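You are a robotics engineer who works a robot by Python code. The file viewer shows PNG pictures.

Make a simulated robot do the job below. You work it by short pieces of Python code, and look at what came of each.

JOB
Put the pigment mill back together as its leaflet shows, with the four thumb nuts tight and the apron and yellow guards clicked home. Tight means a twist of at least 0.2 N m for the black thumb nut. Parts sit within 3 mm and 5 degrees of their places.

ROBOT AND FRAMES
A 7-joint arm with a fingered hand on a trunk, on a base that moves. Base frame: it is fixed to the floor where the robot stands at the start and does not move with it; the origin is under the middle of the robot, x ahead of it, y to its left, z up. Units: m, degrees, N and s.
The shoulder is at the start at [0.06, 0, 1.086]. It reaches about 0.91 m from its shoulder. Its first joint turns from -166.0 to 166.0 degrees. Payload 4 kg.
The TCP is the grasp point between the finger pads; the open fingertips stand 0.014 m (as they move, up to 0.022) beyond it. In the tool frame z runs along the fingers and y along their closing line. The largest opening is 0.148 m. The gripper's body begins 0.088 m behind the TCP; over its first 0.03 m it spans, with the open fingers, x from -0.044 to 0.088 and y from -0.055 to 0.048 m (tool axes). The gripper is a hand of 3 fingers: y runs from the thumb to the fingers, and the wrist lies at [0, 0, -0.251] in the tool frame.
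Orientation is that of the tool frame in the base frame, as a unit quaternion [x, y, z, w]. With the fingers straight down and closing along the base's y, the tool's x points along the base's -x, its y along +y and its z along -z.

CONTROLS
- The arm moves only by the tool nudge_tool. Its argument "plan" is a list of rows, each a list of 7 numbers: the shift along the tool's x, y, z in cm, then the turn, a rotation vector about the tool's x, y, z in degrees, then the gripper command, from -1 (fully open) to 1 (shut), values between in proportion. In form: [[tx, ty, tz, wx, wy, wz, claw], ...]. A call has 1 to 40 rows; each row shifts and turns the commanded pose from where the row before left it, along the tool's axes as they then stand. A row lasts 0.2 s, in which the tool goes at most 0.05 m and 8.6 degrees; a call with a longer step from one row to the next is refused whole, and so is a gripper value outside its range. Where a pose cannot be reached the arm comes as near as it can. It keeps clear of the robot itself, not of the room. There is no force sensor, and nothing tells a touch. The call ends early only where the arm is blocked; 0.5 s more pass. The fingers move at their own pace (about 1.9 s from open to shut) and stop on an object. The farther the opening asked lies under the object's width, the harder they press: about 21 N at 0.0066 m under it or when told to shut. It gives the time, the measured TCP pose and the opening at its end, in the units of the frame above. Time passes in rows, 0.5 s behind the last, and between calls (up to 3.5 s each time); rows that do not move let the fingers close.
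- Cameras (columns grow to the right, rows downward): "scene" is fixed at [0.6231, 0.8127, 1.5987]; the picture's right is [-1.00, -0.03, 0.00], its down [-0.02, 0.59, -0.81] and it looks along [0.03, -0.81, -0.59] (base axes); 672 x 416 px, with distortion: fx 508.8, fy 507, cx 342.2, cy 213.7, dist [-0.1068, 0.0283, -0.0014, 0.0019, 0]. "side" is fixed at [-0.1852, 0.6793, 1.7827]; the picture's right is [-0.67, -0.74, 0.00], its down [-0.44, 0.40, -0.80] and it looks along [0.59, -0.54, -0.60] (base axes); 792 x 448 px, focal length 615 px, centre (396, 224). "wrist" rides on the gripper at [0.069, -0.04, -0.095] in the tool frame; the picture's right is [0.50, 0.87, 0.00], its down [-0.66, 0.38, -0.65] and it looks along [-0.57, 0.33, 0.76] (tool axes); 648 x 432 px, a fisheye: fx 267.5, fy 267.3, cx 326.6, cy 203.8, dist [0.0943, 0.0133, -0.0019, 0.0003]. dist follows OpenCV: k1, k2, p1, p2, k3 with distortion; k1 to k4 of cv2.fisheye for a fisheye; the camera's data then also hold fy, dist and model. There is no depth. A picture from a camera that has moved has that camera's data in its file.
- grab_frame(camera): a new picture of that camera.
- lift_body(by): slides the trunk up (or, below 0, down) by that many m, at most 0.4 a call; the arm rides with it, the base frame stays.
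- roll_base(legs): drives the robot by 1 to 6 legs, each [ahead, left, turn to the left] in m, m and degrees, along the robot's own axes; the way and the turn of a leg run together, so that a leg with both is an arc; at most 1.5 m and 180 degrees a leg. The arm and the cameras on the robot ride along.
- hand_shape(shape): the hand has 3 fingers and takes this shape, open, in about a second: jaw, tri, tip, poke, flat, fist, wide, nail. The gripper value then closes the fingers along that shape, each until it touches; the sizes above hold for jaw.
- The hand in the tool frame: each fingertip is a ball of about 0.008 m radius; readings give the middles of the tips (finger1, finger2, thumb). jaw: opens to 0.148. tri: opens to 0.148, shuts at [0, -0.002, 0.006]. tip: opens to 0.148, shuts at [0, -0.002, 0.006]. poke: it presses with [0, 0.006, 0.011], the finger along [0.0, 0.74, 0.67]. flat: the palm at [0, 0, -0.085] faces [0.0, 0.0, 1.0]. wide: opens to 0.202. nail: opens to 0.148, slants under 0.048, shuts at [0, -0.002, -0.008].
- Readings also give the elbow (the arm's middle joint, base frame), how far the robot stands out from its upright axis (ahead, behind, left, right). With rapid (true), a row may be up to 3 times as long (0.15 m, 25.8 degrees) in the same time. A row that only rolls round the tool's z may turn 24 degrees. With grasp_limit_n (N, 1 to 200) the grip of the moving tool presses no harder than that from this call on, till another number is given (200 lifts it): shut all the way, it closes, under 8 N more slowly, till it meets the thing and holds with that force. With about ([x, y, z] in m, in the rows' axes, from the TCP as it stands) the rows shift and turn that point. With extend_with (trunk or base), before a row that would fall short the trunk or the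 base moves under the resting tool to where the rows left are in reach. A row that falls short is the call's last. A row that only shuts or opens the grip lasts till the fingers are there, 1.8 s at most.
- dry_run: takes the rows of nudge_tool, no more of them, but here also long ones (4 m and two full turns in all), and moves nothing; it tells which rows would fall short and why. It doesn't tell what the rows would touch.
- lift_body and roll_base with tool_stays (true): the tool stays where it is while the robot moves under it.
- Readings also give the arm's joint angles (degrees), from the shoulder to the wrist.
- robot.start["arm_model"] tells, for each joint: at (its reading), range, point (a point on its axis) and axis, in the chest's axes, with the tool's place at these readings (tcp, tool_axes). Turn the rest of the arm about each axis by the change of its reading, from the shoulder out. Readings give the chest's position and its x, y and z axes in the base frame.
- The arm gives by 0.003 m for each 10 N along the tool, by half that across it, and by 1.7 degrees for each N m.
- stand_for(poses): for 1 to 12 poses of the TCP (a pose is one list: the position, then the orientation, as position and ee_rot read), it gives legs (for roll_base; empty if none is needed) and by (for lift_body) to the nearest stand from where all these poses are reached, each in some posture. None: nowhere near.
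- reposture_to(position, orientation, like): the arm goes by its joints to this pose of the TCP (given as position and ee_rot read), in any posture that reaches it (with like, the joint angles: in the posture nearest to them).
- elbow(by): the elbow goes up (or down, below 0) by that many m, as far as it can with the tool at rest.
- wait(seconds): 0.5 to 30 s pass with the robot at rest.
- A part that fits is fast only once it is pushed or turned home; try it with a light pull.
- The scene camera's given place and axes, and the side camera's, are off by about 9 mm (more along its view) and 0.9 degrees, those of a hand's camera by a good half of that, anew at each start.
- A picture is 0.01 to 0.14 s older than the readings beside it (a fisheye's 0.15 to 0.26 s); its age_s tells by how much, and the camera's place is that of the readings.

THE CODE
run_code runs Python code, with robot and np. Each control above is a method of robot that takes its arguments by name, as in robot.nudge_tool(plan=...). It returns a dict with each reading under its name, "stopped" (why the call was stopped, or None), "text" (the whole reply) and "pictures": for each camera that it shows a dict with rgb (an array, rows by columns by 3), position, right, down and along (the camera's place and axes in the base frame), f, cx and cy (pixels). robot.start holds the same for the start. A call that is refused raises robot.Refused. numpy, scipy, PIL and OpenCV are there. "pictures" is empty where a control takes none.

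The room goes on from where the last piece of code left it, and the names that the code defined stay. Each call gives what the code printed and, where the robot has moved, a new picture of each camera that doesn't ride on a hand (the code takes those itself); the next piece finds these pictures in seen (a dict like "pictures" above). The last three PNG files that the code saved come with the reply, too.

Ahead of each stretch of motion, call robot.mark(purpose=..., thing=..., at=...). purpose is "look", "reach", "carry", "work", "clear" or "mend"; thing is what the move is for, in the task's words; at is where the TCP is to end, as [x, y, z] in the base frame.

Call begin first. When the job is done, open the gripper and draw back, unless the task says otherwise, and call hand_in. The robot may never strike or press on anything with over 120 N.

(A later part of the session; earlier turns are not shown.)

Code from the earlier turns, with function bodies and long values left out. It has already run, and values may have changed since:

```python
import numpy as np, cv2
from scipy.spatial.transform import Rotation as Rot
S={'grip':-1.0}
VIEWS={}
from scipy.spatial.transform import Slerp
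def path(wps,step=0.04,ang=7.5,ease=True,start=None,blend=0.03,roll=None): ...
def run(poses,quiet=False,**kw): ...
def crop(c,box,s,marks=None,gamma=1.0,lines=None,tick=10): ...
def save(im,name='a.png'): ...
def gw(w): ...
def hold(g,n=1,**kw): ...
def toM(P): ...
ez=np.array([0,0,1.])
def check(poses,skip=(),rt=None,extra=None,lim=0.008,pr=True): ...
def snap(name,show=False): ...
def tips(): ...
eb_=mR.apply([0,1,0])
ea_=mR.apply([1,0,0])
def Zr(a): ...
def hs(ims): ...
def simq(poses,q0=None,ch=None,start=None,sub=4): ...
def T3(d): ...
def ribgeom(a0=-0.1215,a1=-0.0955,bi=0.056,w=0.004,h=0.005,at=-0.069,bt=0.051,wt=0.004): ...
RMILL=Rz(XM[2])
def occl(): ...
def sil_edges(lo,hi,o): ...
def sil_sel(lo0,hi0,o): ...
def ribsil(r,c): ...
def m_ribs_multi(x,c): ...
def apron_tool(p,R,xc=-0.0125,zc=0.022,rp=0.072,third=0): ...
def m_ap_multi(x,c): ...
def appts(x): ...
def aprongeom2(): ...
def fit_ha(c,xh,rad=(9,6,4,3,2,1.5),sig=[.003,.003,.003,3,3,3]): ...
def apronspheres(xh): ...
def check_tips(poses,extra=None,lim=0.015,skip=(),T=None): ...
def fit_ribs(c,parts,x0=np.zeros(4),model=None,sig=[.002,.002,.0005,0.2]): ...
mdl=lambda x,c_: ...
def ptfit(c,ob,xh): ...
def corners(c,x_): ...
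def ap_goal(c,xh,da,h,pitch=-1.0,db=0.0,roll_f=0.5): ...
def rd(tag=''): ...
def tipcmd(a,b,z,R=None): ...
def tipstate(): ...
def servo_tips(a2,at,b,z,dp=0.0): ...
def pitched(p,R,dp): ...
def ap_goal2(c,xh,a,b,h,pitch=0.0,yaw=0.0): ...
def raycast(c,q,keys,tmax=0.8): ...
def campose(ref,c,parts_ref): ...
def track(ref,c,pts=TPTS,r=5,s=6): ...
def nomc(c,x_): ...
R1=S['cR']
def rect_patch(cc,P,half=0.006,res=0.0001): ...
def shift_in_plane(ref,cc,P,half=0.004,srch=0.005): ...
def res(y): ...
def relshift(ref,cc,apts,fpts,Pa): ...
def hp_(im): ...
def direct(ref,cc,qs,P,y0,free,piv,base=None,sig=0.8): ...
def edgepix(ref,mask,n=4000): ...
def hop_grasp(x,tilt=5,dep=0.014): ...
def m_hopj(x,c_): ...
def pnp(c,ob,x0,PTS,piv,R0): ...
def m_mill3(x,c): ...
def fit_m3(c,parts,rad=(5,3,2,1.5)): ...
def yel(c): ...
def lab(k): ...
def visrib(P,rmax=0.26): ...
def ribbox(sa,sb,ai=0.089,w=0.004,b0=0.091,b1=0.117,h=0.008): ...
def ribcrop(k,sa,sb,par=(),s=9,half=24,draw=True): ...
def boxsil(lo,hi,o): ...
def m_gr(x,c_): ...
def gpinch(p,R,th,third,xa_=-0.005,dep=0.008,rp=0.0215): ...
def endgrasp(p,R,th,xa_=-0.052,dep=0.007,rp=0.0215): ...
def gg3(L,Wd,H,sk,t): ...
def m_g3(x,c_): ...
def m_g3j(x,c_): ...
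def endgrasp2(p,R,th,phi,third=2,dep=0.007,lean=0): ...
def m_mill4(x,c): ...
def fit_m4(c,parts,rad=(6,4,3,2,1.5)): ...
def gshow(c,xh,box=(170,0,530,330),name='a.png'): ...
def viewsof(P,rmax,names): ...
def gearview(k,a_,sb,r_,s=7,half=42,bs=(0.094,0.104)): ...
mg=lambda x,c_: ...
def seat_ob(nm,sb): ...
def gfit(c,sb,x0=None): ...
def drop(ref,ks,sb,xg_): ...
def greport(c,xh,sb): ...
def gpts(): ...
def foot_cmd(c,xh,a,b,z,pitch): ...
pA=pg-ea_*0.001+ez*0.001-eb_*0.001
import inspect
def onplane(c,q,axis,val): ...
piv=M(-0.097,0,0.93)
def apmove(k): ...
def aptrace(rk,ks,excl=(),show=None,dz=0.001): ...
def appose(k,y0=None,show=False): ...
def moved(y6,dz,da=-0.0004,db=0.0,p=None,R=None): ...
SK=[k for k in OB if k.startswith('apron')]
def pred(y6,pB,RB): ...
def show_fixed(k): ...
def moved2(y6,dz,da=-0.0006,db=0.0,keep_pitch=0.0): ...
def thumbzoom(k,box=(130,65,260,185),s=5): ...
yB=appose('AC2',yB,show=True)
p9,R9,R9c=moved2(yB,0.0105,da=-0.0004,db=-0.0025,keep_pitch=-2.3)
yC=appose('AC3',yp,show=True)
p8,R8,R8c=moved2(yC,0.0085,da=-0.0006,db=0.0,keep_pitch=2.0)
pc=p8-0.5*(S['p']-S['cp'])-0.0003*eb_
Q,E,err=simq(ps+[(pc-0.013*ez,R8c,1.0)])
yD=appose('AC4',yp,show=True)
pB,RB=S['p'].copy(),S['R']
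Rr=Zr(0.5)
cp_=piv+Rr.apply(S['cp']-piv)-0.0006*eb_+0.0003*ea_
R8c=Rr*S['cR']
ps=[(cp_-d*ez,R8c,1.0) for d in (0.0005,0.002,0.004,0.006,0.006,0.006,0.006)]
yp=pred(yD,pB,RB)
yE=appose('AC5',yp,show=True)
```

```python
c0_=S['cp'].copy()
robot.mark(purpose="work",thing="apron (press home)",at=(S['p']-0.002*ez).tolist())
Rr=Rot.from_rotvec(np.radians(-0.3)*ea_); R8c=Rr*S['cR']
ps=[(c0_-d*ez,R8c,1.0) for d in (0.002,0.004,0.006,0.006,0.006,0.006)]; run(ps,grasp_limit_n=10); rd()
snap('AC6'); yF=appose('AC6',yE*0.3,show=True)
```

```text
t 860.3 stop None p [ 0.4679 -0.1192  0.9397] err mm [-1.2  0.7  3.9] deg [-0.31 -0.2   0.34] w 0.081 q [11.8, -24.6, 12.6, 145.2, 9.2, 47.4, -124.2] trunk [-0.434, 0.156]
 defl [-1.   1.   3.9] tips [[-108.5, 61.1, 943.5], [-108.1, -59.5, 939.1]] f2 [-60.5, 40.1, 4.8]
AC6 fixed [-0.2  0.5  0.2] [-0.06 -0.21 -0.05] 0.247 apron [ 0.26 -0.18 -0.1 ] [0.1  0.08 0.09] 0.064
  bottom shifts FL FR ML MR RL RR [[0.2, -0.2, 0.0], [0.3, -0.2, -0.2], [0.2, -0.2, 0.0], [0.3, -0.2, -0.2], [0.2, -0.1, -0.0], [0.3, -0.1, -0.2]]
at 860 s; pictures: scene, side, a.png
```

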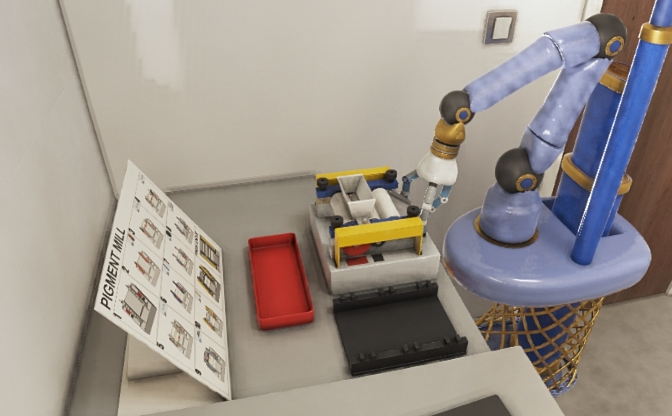

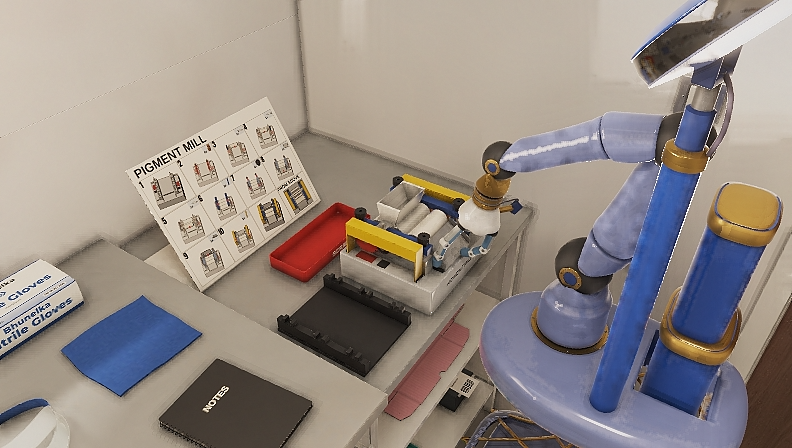

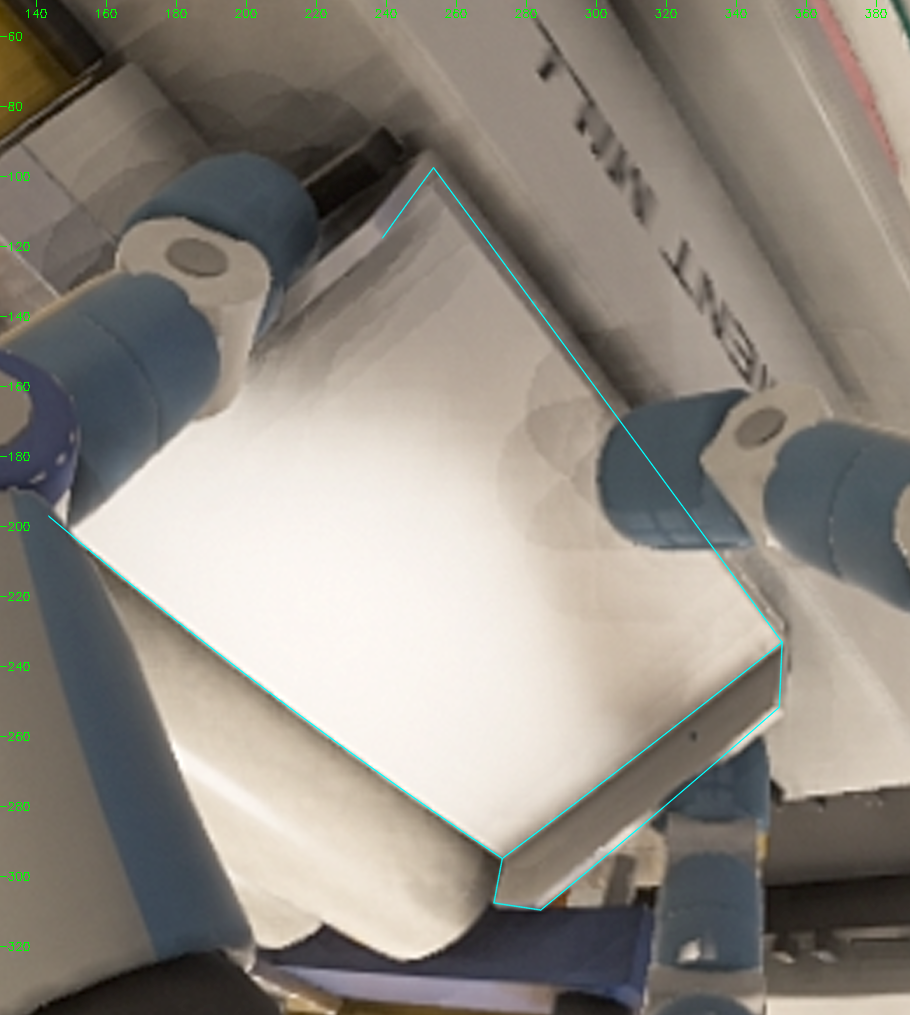

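```python
c0_=S['cp'].copy(); robot.mark(purpose="work",thing="apron (ease the grip for a light pull)",at=(S['p']-0.002*ea_).tolist())
y_=yF
for i,(lim,da,dz) in enumerate(((6,-0.0014,0.0016),(3,-0.0026,0.0026))):
    run([(c0_+da*ea_+dz*ez,R8c,1.0)]*3,grasp_limit_n=lim,quiet=True); rd(lim); print(tips())
    snap('AC7%d'%i); y_=appose('AC7%d'%i,y_,show=True)
    t=RMILL.inv().apply(y_[:3]-yF[:3]); r=np.degrees(np.linalg.norm(y_[3:]-yF[3:])*0.01)
    if np.linalg.norm(t)>0.6 or r>0.45: print('moved'); break
```

```text
6 defl [-0.7  0.4  2.1] tips [[-109.7, 60.6, 943.4], [-109.1, -60.1, 938.7]] f2 [-60.5, 40.1, 4.8]
[[-1.6, -1.0, 1.4], [-60.5, 40.1, 4.8], [-0.5, -64.7, 5.8]]
AC70 fixed [-0.5 -0.1  0.2] [-0.02 -0.15 -0.06] 0.244 apron [ 0.26 -0.2  -0.07] [0.09 0.18 0.14] 0.063
  bottom shifts FL FR ML MR RL RR [[0.1, -0.3, 0.1], [0.4, -0.3, -0.1], [0.1, -0.2, 0.0], [0.4, -0.2, -0.2], [0.1, -0.1, -0.1], [0.4, -0.1, -0.2]]
3 defl [0.4 0.1 1.1] tips [[-107.4, 60.5, 942.8], [-108.8, -61.2, 937.5]] f2 [-62.5, 39.1, 5.7]
[[2.2, 1.5, 3.0], [-62.5, 39.1, 5.7], [-0.2, -65.6, 6.8]]
AC71 fixed [-0.3  0.1  0.3] [ 0.03 -0.06 -0.06] 0.245 apron [ 0.38 -0.1  -0.19] [0.14 0.03 0.19] 0.055
  bottom shifts FL FR ML MR RL RR [[0.2, -0.2, -0.1], [0.5, -0.2, -0.3], [0.2, -0.1, -0.1], [0.5, -0.1, -0.3], [0.2, 0.0, -0.1], [0.5, 0.0, -0.3]]
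at 862 s; pictures: scene, side, a.png
```

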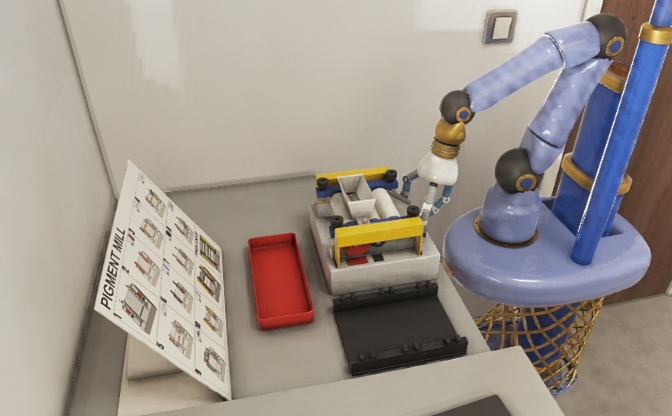

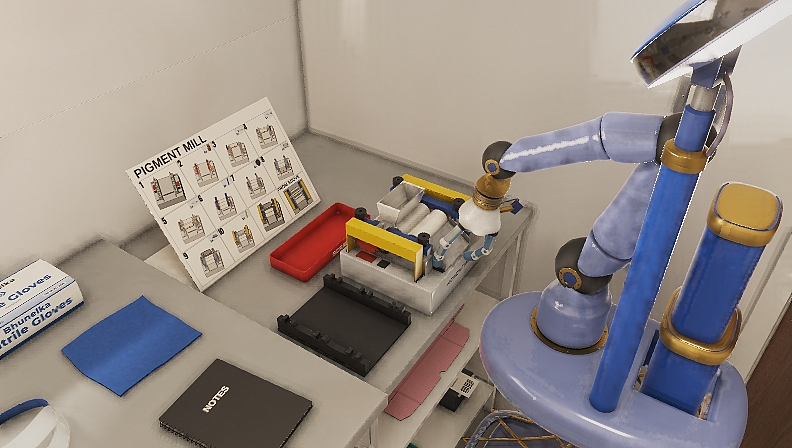

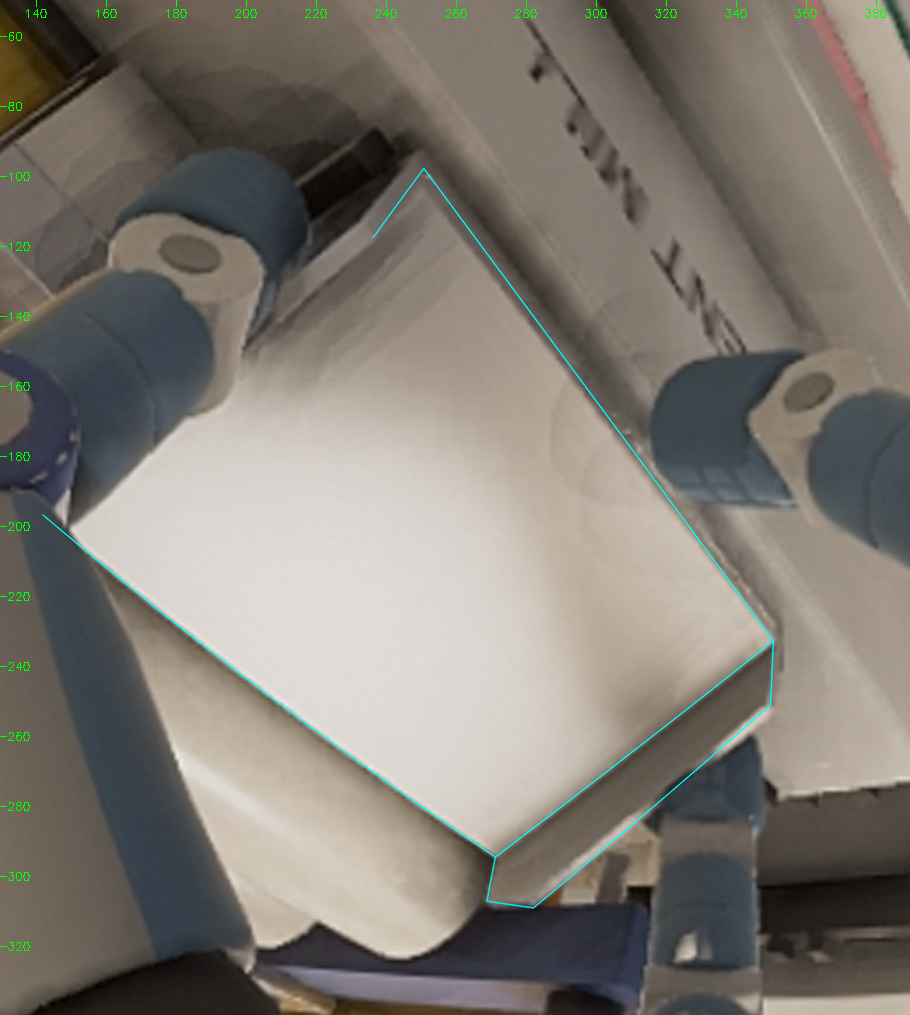

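```python
c0_=S['cp'].copy()-0.0006*ea_; robot.mark(purpose="work",thing="apron (light pull check)",at=(S['p']+0.002*ez).tolist())
run([(c0_+0.0007*ez,R8c,1.0)]*3,grasp_limit_n=1,quiet=True); rd(1); print(tips())
snap('AC8'); y_=appose('AC8',y_)
run([(c0_+0.002*ez,R8c,1.0)]+[(c0_+0.0033*ez,R8c,1.0)]*3,grasp_limit_n=1,quiet=True); rd('pull'); print(tips())
snap('AC9'); y9=appose('AC9',y_,show=True)
```

```text
1 defl [0.7 1.4 0.4] tips [[-108.7, 61.2, 943.8], [-110.2, -60.9, 939.1]] f2 [-61.6, 39.0, 4.7]
[[4.7, 2.9, 4.1], [-61.6, 39.0, 4.7], [0.8, -66.0, 4.9]]
AC8 fixed [-0.4  0.   0.1] [ 0.09 -0.14  0.01] 0.243 apron [ 0.23 -0.2  -0.06] [0.01 0.2  0.13] 0.057
  bottom shifts FL FR ML MR RL RR [[0.1, -0.3, 0.1], [0.3, -0.3, 0.0], [0.1, -0.2, -0.0], [0.3, -0.2, -0.1], [0.1, -0.1, -0.1], [0.3, -0.1, -0.2]]
pull defl [1.1 0.3 0.2] tips [[-108.0, 60.8, 945.3], [-108.1, -61.4, 940.4]] f2 [-62.0, 39.5, 5.3]
[[4.2, 2.5, 5.1], [-62.0, 39.5, 5.3], [-0.6, -66.3, 6.3]]
AC9 fixed [ 0.5 -0.2  0.8] [-0.02 -0.05  0.  ] 0.24 apron [ 0.29 -0.07 -0.04] [0.06 0.12 0.14] 0.05
  bottom shifts FL FR ML MR RL RR [[0.1, -0.1, 0.1], [0.4, -0.1, -0.0], [0.1, -0.1, 0.0], [0.4, -0.1, -0.1], [0.1, 0.0, -0.0], [0.4, 0.0, -0.2]]
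at 864 s; pictures: scene, side, a.png
```

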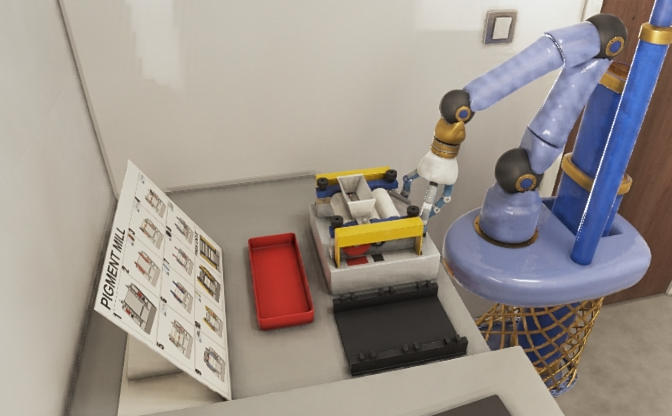

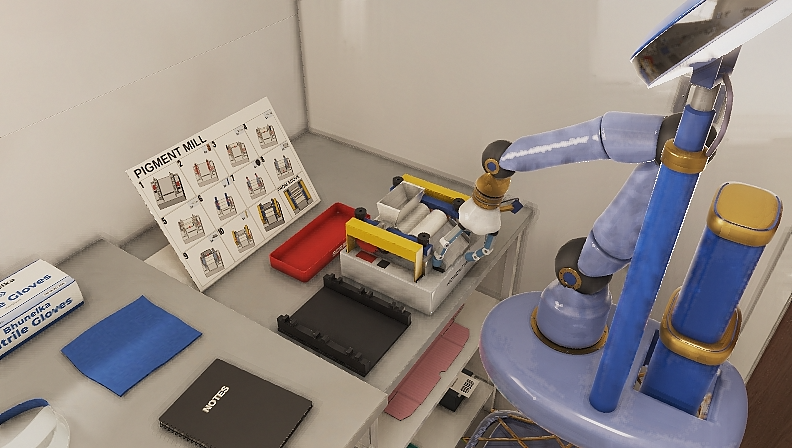

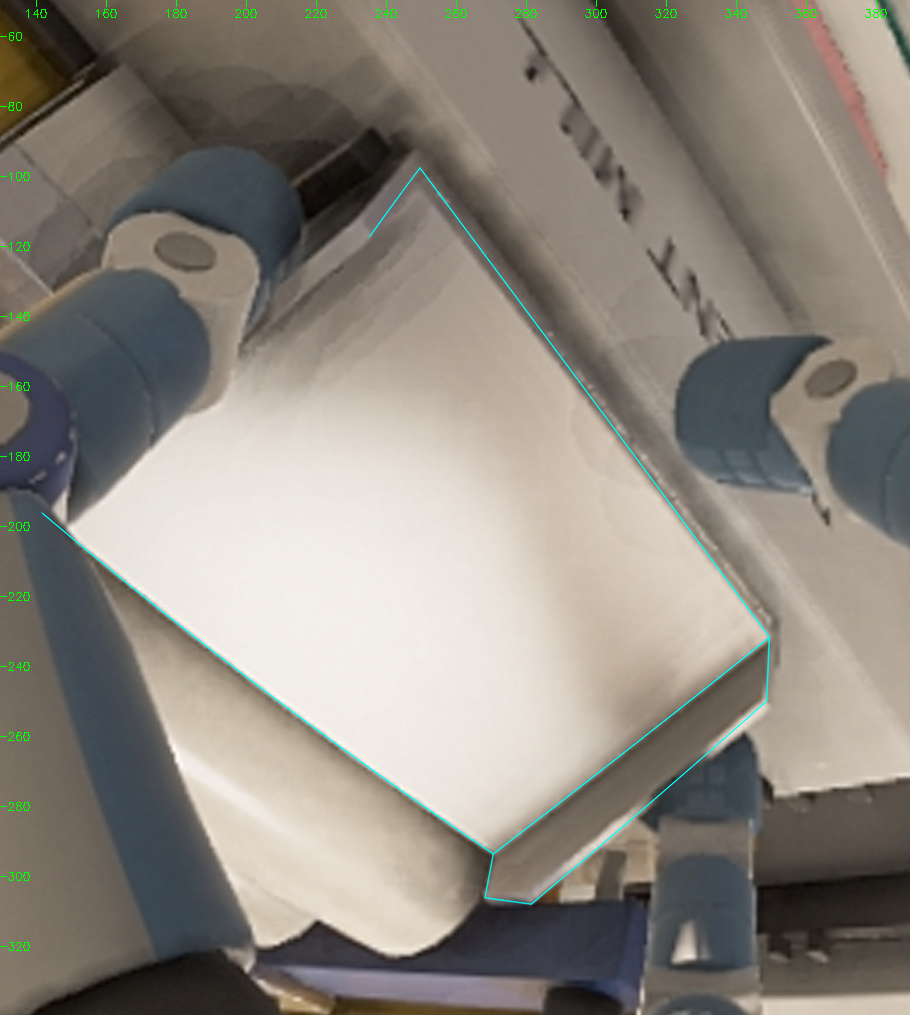

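```python
c0_=S['cp'].copy()
run([(c0_+0.001*ez,R8c,1.0)]+[(c0_+0.0022*ez,R8c,1.0)]*4,grasp_limit_n=1,quiet=True); rd('pull'); print(tips())
snap('ACa'); ya_=appose('ACa',y9,show=True)
```

```text
pull defl [-0.5  1.   0.2] tips [[-109.2, 61.7, 948.0], [-109.7, -60.8, 942.6]] f2 [-62.6, 39.5, 4.9]
[[4.2, 2.5, 5.1], [-62.6, 39.5, 4.9], [-0.6, -66.3, 6.3]]
ACa fixed [0.2 0.3 0.2] [0.05 0.03 0.12] 0.243 apron [ 0.24  0.   -0.  ] [-0.05  0.01  0.11] 0.048
  bottom shifts FL FR ML MR RL RR [[0.1, -0.1, -0.0], [0.3, -0.1, 0.0], [0.1, -0.0, -0.1], [0.3, -0.0, 0.0], [0.1, 0.0, -0.1], [0.3, 0.0, 0.0]]
at 865 s; pictures: scene, side, a.png
```

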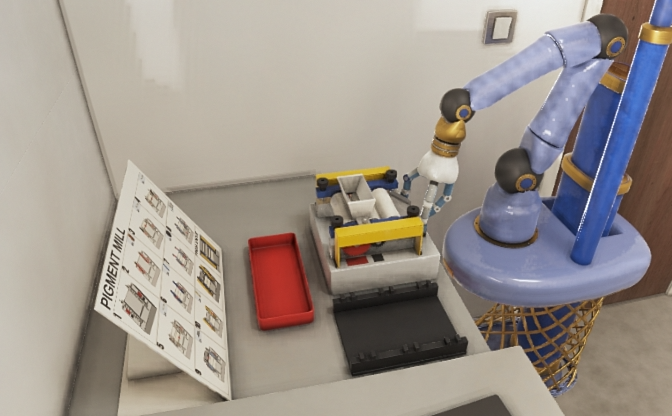

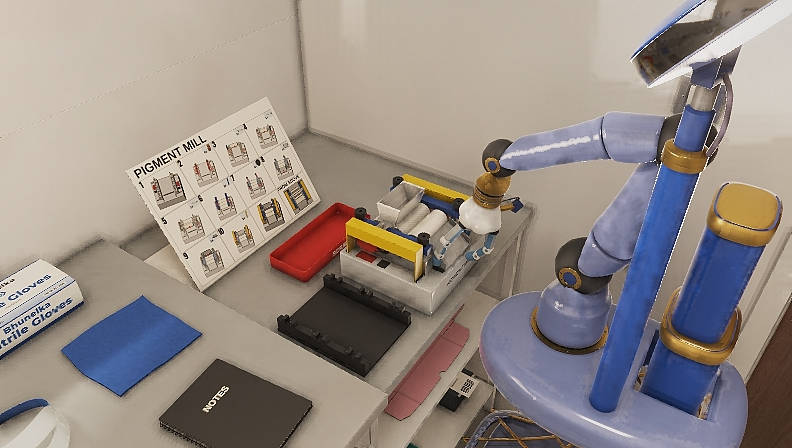

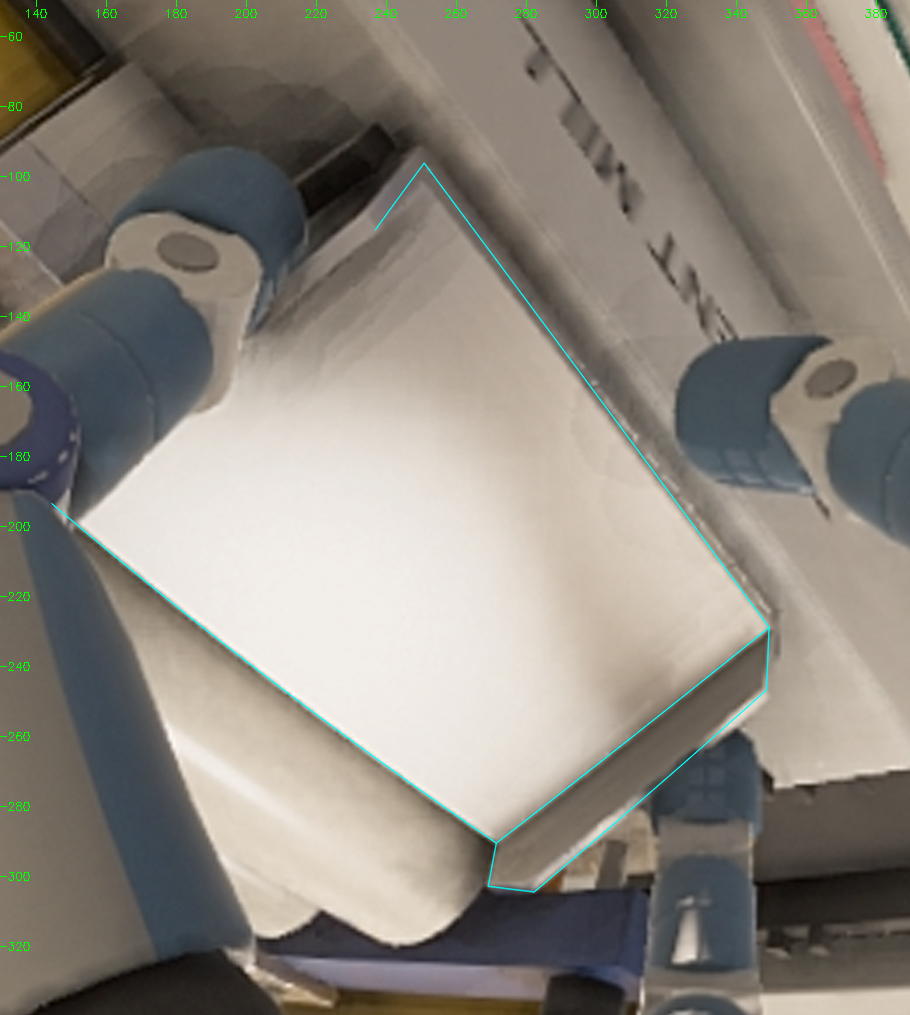

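```python
c0_=S['cp'].copy()-0.001*ea_+0.0005*eb_; g_=gw(0.141); pE=pA+0.006*ez-0.0008*eb_
robot.mark(purpose="clear",thing="apron (let go)",at=pE.tolist())
run([(c0_,R8c,1.0),(c0_,R8c,g_)],grasp_limit_n=1,quiet=True); rd(); print(tips(),S['r']['width'])
snap('ACb'); yb_=appose('ACb',ya_,show=True)
```

```text
defl [ 1.2 -0.1 -0.9] tips [[-102.6, 64.6, 947.2], [-103.0, -72.5, 942.2]] f2 [-69.2, 39.9, 6.1]
[[67.5, 39.1, 6.1], [-69.2, 39.9, 6.1], [-0.7, -79.0, 6.6]] 0.1433
ACb fixed [ 1.1  0.2 -0.1] [ 0.03 -0.02  0.15] 0.218 apron [0.2  0.02 0.01] [ 0.08 -0.03  0.2 ] 0.046
  bottom shifts FL FR ML MR RL RR [[0.0, -0.1, 0.1], [0.4, -0.1, -0.1], [0.0, 0.0, 0.1], [0.4, 0.0, -0.1], [0.0, 0.1, 0.1], [0.4, 0.1, -0.0]]
at 867 s; pictures: scene, side, a.png
```

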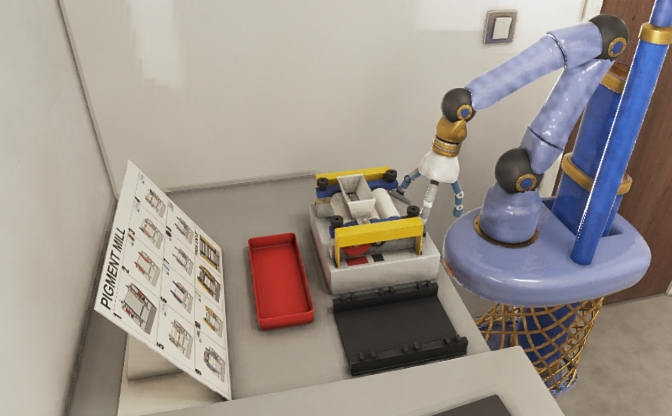

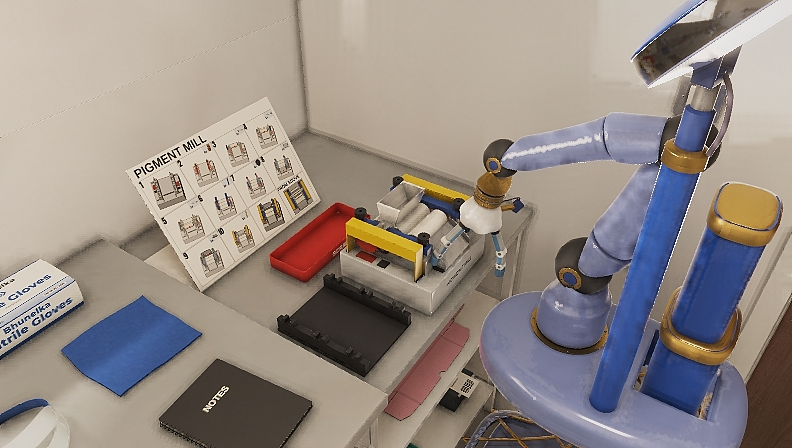

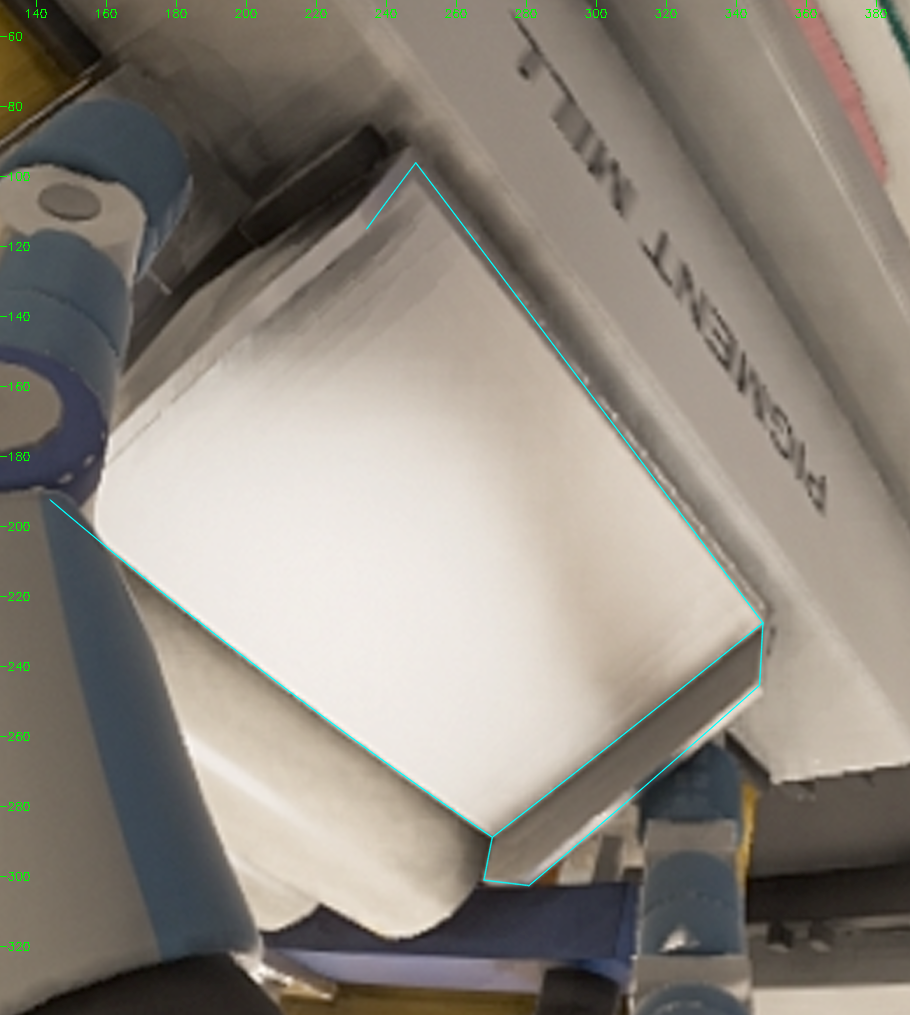

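```python
import linecache
fn_=inspect.getsourcefile(appose) or appose.__code__.co_filename; print(fn_, drop.__code__.co_filename)
ks=[k for k in linecache.cache if k[:5]==fn_[:5]]; print(len(ks),ks[-3:])
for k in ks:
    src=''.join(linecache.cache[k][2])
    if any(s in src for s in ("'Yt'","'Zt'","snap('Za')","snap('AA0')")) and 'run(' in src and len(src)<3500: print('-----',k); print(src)
```

```text
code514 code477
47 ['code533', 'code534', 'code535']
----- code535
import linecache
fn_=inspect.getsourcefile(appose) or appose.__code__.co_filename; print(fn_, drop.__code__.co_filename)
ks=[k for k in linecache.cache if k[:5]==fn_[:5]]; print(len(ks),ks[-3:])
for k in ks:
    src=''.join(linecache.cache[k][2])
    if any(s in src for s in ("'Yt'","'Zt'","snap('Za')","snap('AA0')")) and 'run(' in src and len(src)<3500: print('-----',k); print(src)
at 867 s; pictures: none, as the robot has not moved
```

```python
cZ=VIEWS['Zr']; pT,RTr=cZ['cp'].copy(),cZ['cR']; gA=gw(0.140); gT=gw(0.052)
p1=path([(pA+0.010*ez-0.001*ea_,R1,gA),(pA+ez*0.04-ea_*0.003,R1,gA),(pA+ez*0.088-ea_*0.005,R1,gA),(pT+ez*0.045-ea_*0.008,RTr,gT),(pT+ez*0.027,RTr,gT)],step=0.02,blend=0.016)
p1=[(p,R,(gA if p[2]<pA[2]+0.062 else gT)) for p,R,g in p1]
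p2=path([(pT,RTr,gT)],step=0.012,start=p1[-1])
for i,(p,R,g) in enumerate(p1+p2): print(i,np.round(toM(p)*1000,1),round((1-g)*74))
check(p1+p2,lim=0.008); check([(p,R,gA) for p,R,g in p1[:-4]],lim=0.008); check([(p,R,gw(0.085)) for p,R,g in p1[6:]],lim=0.008); Q,E,e=simq(p1+p2,sub=2); print(e,Q[:,3].max(),np.round(Q[-1]),np.round(cZ['q']))
```

```text
0 [-148.2   -1.5  952.1] 140
1 [-150.2   -0.8  970.8] 140
2 [-151.3   -0.8  989.7] 140
3 [-152.1   -0.8 1008.6] 52
4 [-151.6   -2.5 1027.1] 52
5 [-141.1  -17.1 1031.8] 52
6 [-130.   -32.3 1034.5] 52
7 [-119.   -47.4 1037.2] 52
8 [-108.   -62.6 1039.9] 52
9 [ -97.   -77.8 1042.6] 52
10 [ -86.   -92.9 1045.3] 52
11 [ -75.1 -102.2 1037.6] 52
12 [ -71.2 -102.2 1028.9] 52
13 [ -71.2 -102.2 1024.4] 52
14 [ -71.2 -102.2 1015.4] 52
15 [ -71.2 -102.2 1006.4] 52
16 [ -71.2 -102.2 1001.9] 52
clearance mm {'cheekL': (4.8, 0), 'cheekR': (5.0, 0), 'barLs': (7.4, 1), 'barRs': (2.7, 16), 'apronSF1-1': (6.0, 0), 'apronSF11': (3.3, 0), 'apronSP2': (7.0, 0), 'apronSF2-1': (5.8, 0), 'apronSF21': (2.8, 0), 'apronSF31': (7.8, 0), 'gR': (6.7, 16), 'gR_a': (7.4, 16)}
clearance mm {'cheekL': (4.8, 0), 'cheekR': (5.0, 0), 'barLs': (7.4, 1), 'barRs': (7.5, 1), 'apronSF1-1': (6.0, 0), 'apronSF11': (3.3, 0), 'apronSP2': (7.0, 0), 'apronSF2-1': (5.8, 0), 'apronSF21': (2.8, 0), 'apronSF31': (7.8, 0)}
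clearance mm {}
3.586916088282003e-07 143.82908832684197 [  19.   -9.    3.  121.    3.   63. -127.] [  18.   -9.    3.  121.    3.   63. -127.]
at 867 s; pictures: none, as the robot has not moved
```

```python
robot.mark(purpose="clear",thing="apron",at=(pA+ez*0.088).tolist())
first=(S['cp']+0.0022*eb_-0.002*ea_+0.001*ez,Slerp([0,1],Rot.concatenate([S['cR'],R1]))(0.5),gA)
run([first,p1[0],p1[0]],quiet=True); snap('ACc'); appose('ACc',yb_)
robot.mark(purpose="reach",thing="right yellow guard (light pull check)",at=pT.tolist())
run(p1[1:]+p2+[p2[-1]]*3,grasp_limit_n=200); print(tips())
c0=snap('AD0'); cZ=VIEWS['Zr']; x_,_=gfit(cZ,-1); drop(cZ,['Zs','Zt','AD0'],-1,x_)
save(hs([crop(VIEWS[k],(200,40,460,290),3.6) for k in ('Zr','AD0')]),'a.png')
```

```text
ACc fixed [ 0.3  0.2 -1. ] [0.16 0.34 0.23] 0.197 apron [-0.01  0.17  0.55] [-0.15 -0.23  0.11] 0.046
  bottom shifts FL FR ML MR RL RR [[-0.1, 0.1, 0.3], [0.1, 0.1, 0.6], [-0.1, 0.1, 0.4], [0.1, 0.2, 0.7], [-0.1, 0.2, 0.5], [0.1, 0.2, 0.8]]
t 872.2 stop None p [ 0.5611 -0.195   1.0022] err mm [0.1 1.3 0.3] deg [-0.37  0.27  0.36] w 0.0516 q [17.6, -8.9, 2.3, 120.7, 2.6, 63.1, -126.5] trunk [-0.434, 0.156]
[[29.4, 16.1, 5.6], [-28.6, 16.8, 7.0], [-0.4, -34.1, 6.1]]
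mill [-1.102  -0.0275] -0.10228981715294816 -0.5596835804315183 [0.024  0.0408] (246, 0.2309483544287726)
near foot [ -87.5 -105.4    0.5] far foot [  87.9 -105.4    1.4] top mid [  -0.3 -104.7   82.7] deg [-0.49 -0.3   0.01]
inner tip [-49.1 -75.3 999.9] to nut axis 30.9
q (238, 0.19384185727511916) tips on guard [[-103.7, 8.8, 74.0], [-48.8, 29.5, 78.9], [-56.7, -27.6, 76.3]]
Zs fixed [-0.  -0.1  1.9] 0.076 | z only -0.01 0.107 | 6dof [-0.01 -0.12 -0.3 ] [-0.26 -0.03 -0.03] 0.105
Zt fixed [-0.1  0.5  2.8] 0.073 | z only -0.02 0.116 | 6dof [ 0.   -0.06 -0.42] [-0.25  0.08  0.04] 0.113
AD0 fixed [ 0.1 -0.   2.4] 0.095 | z only 0.0 0.046 | 6dof [ 0.01  0.02 -0.06] [-0.03  0.01  0.02] 0.046
at 872 s; pictures: scene, side, a.png
```

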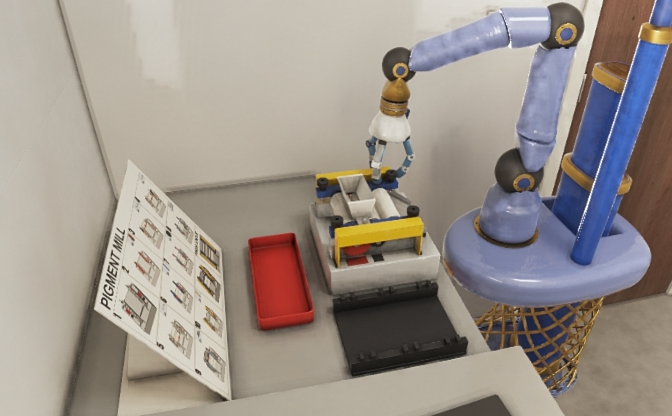

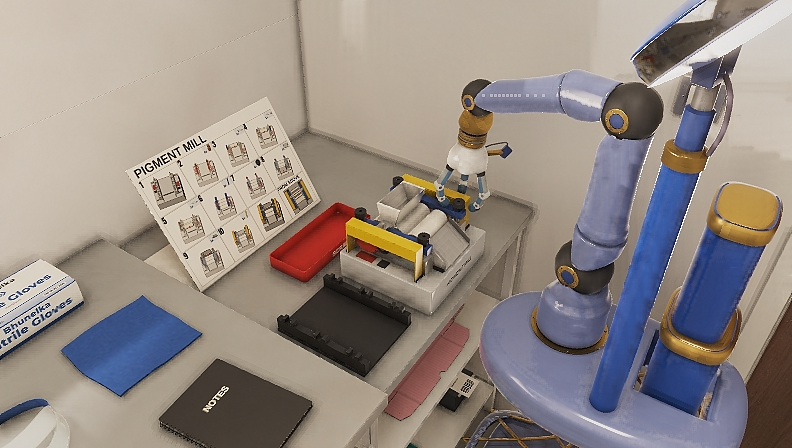

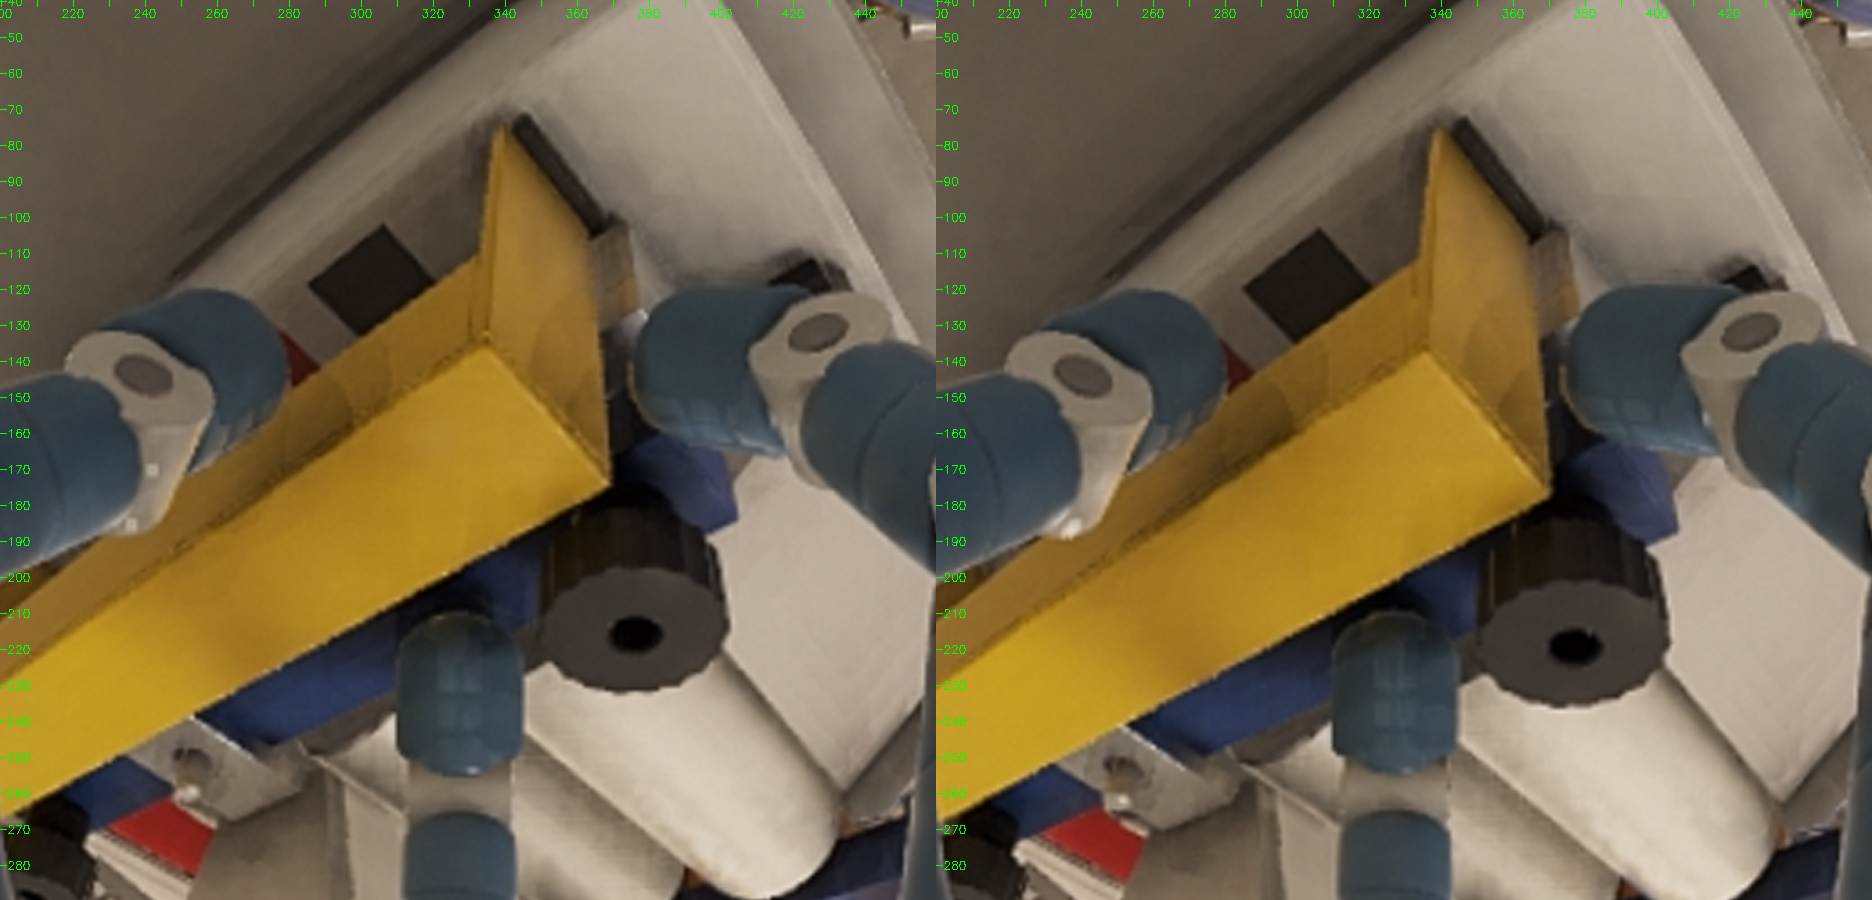

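```python
cp=S['cp'].copy(); robot.mark(purpose='work',thing='right yellow guard (light pull check)',at=(cp+ez*0.004).tolist())
hold(1.0,3,grasp_limit_n=1); print(tips()); c1=snap('AD1')
T=np.array(S['r']['fingertips']); print('f1 r',np.linalg.norm(T[:,:2]-[0,-0.002],axis=1))
run([(cp+ez*h,S['cR'],1.0) for h in (0.0013,0.0027,0.004,0.004,0.004)],grasp_limit_n=1); print(tips())
c2=snap('AD2'); x1_,T=gfit(c1,-1); drop(c1,('AD2',),-1,x1_); drop(VIEWS['Zs'],('AD1',),-1,gfit(VIEWS['Zs'],-1)[0])
save(hs([crop(VIEWS[k],(200,40,460,290),3.6) for k in ('AD1','AD2')]),'a.png')
```

```text
t 873.7 stop None p [ 0.5609 -0.1954  1.0022] err mm [-0.1  0.9  0.3] deg [-0.37  0.27  0.36] w 0.0344 q [17.6, -9.0, 2.2, 120.7, 2.7, 63.1, -126.6] trunk [-0.434, 0.156]
[[22.8, 13.5, 5.0], [-18.5, 11.2, 6.5], [0.6, -25.9, 6.3]]
f1 r [0.0276 0.0227 0.0239]
t 874.8 stop None p [ 0.5609 -0.1966  1.0058] err mm [-0.1 -0.3 -0.1] deg [-0.37  0.27  0.36] w 0.034 q [17.6, -9.2, 2.2, 120.2, 2.6, 63.9, -126.6] trunk [-0.434, 0.156]
[[22.1, 14.0, 6.0], [-18.5, 11.2, 6.5], [0.6, -25.9, 6.3]]
mill [-0.9287 -0.3965] -0.1533588826991913 1.5271936699167714 [-0.0227  0.1347] (240, 0.258883849399808)
near foot [ -87.4 -105.3    0.2] far foot [  88.  -105.2    1.2] top mid [  -0.1 -104.7   82.4] deg [-0.41 -0.34  0.03]
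inner tip [-55.7 -83.8 996. ] to nut axis 25.9
q (184, 0.16238224803992107) tips on guard [[-94.9, 8.3, 72.9], [-55.6, 21.0, 75.3], [-60.0, -20.5, 74.3]]
AD2 fixed [ 0.5 -0.1  0.2] 0.093 | z only -0.06 0.054 | 6dof [ 0.02 -0.14  0.28] [ 0.09 -0.12 -0.13] 0.053
mill [-1.3954 -0.211 ] -0.10380166529966262 1.5407138431269871 [0.0149 0.1257] (246, 0.2647361387105273)
near foot [ -87.2 -105.    -0.1] far foot [  88.2 -104.9    1.1] top mid [   0.  -104.6   82.2] deg [-0.26 -0.37  0.01]
inner tip [-55.4 -83.7 997.3] to nut axis 26.0
q (183, 0.18905240283473468) tips on guard [[-94.3, 7.9, 72.0], [-55.5, 20.9, 76.8], [-60.1, -20.9, 75.7]]
AD1 fixed [ 0.3 -0.2  0.1] 0.094 | z only 0.21 0.044 | 6dof [0.02 0.03 0.01] [-0.06  0.14  0.07] 0.041
at 875 s; pictures: scene, side, a.png
```

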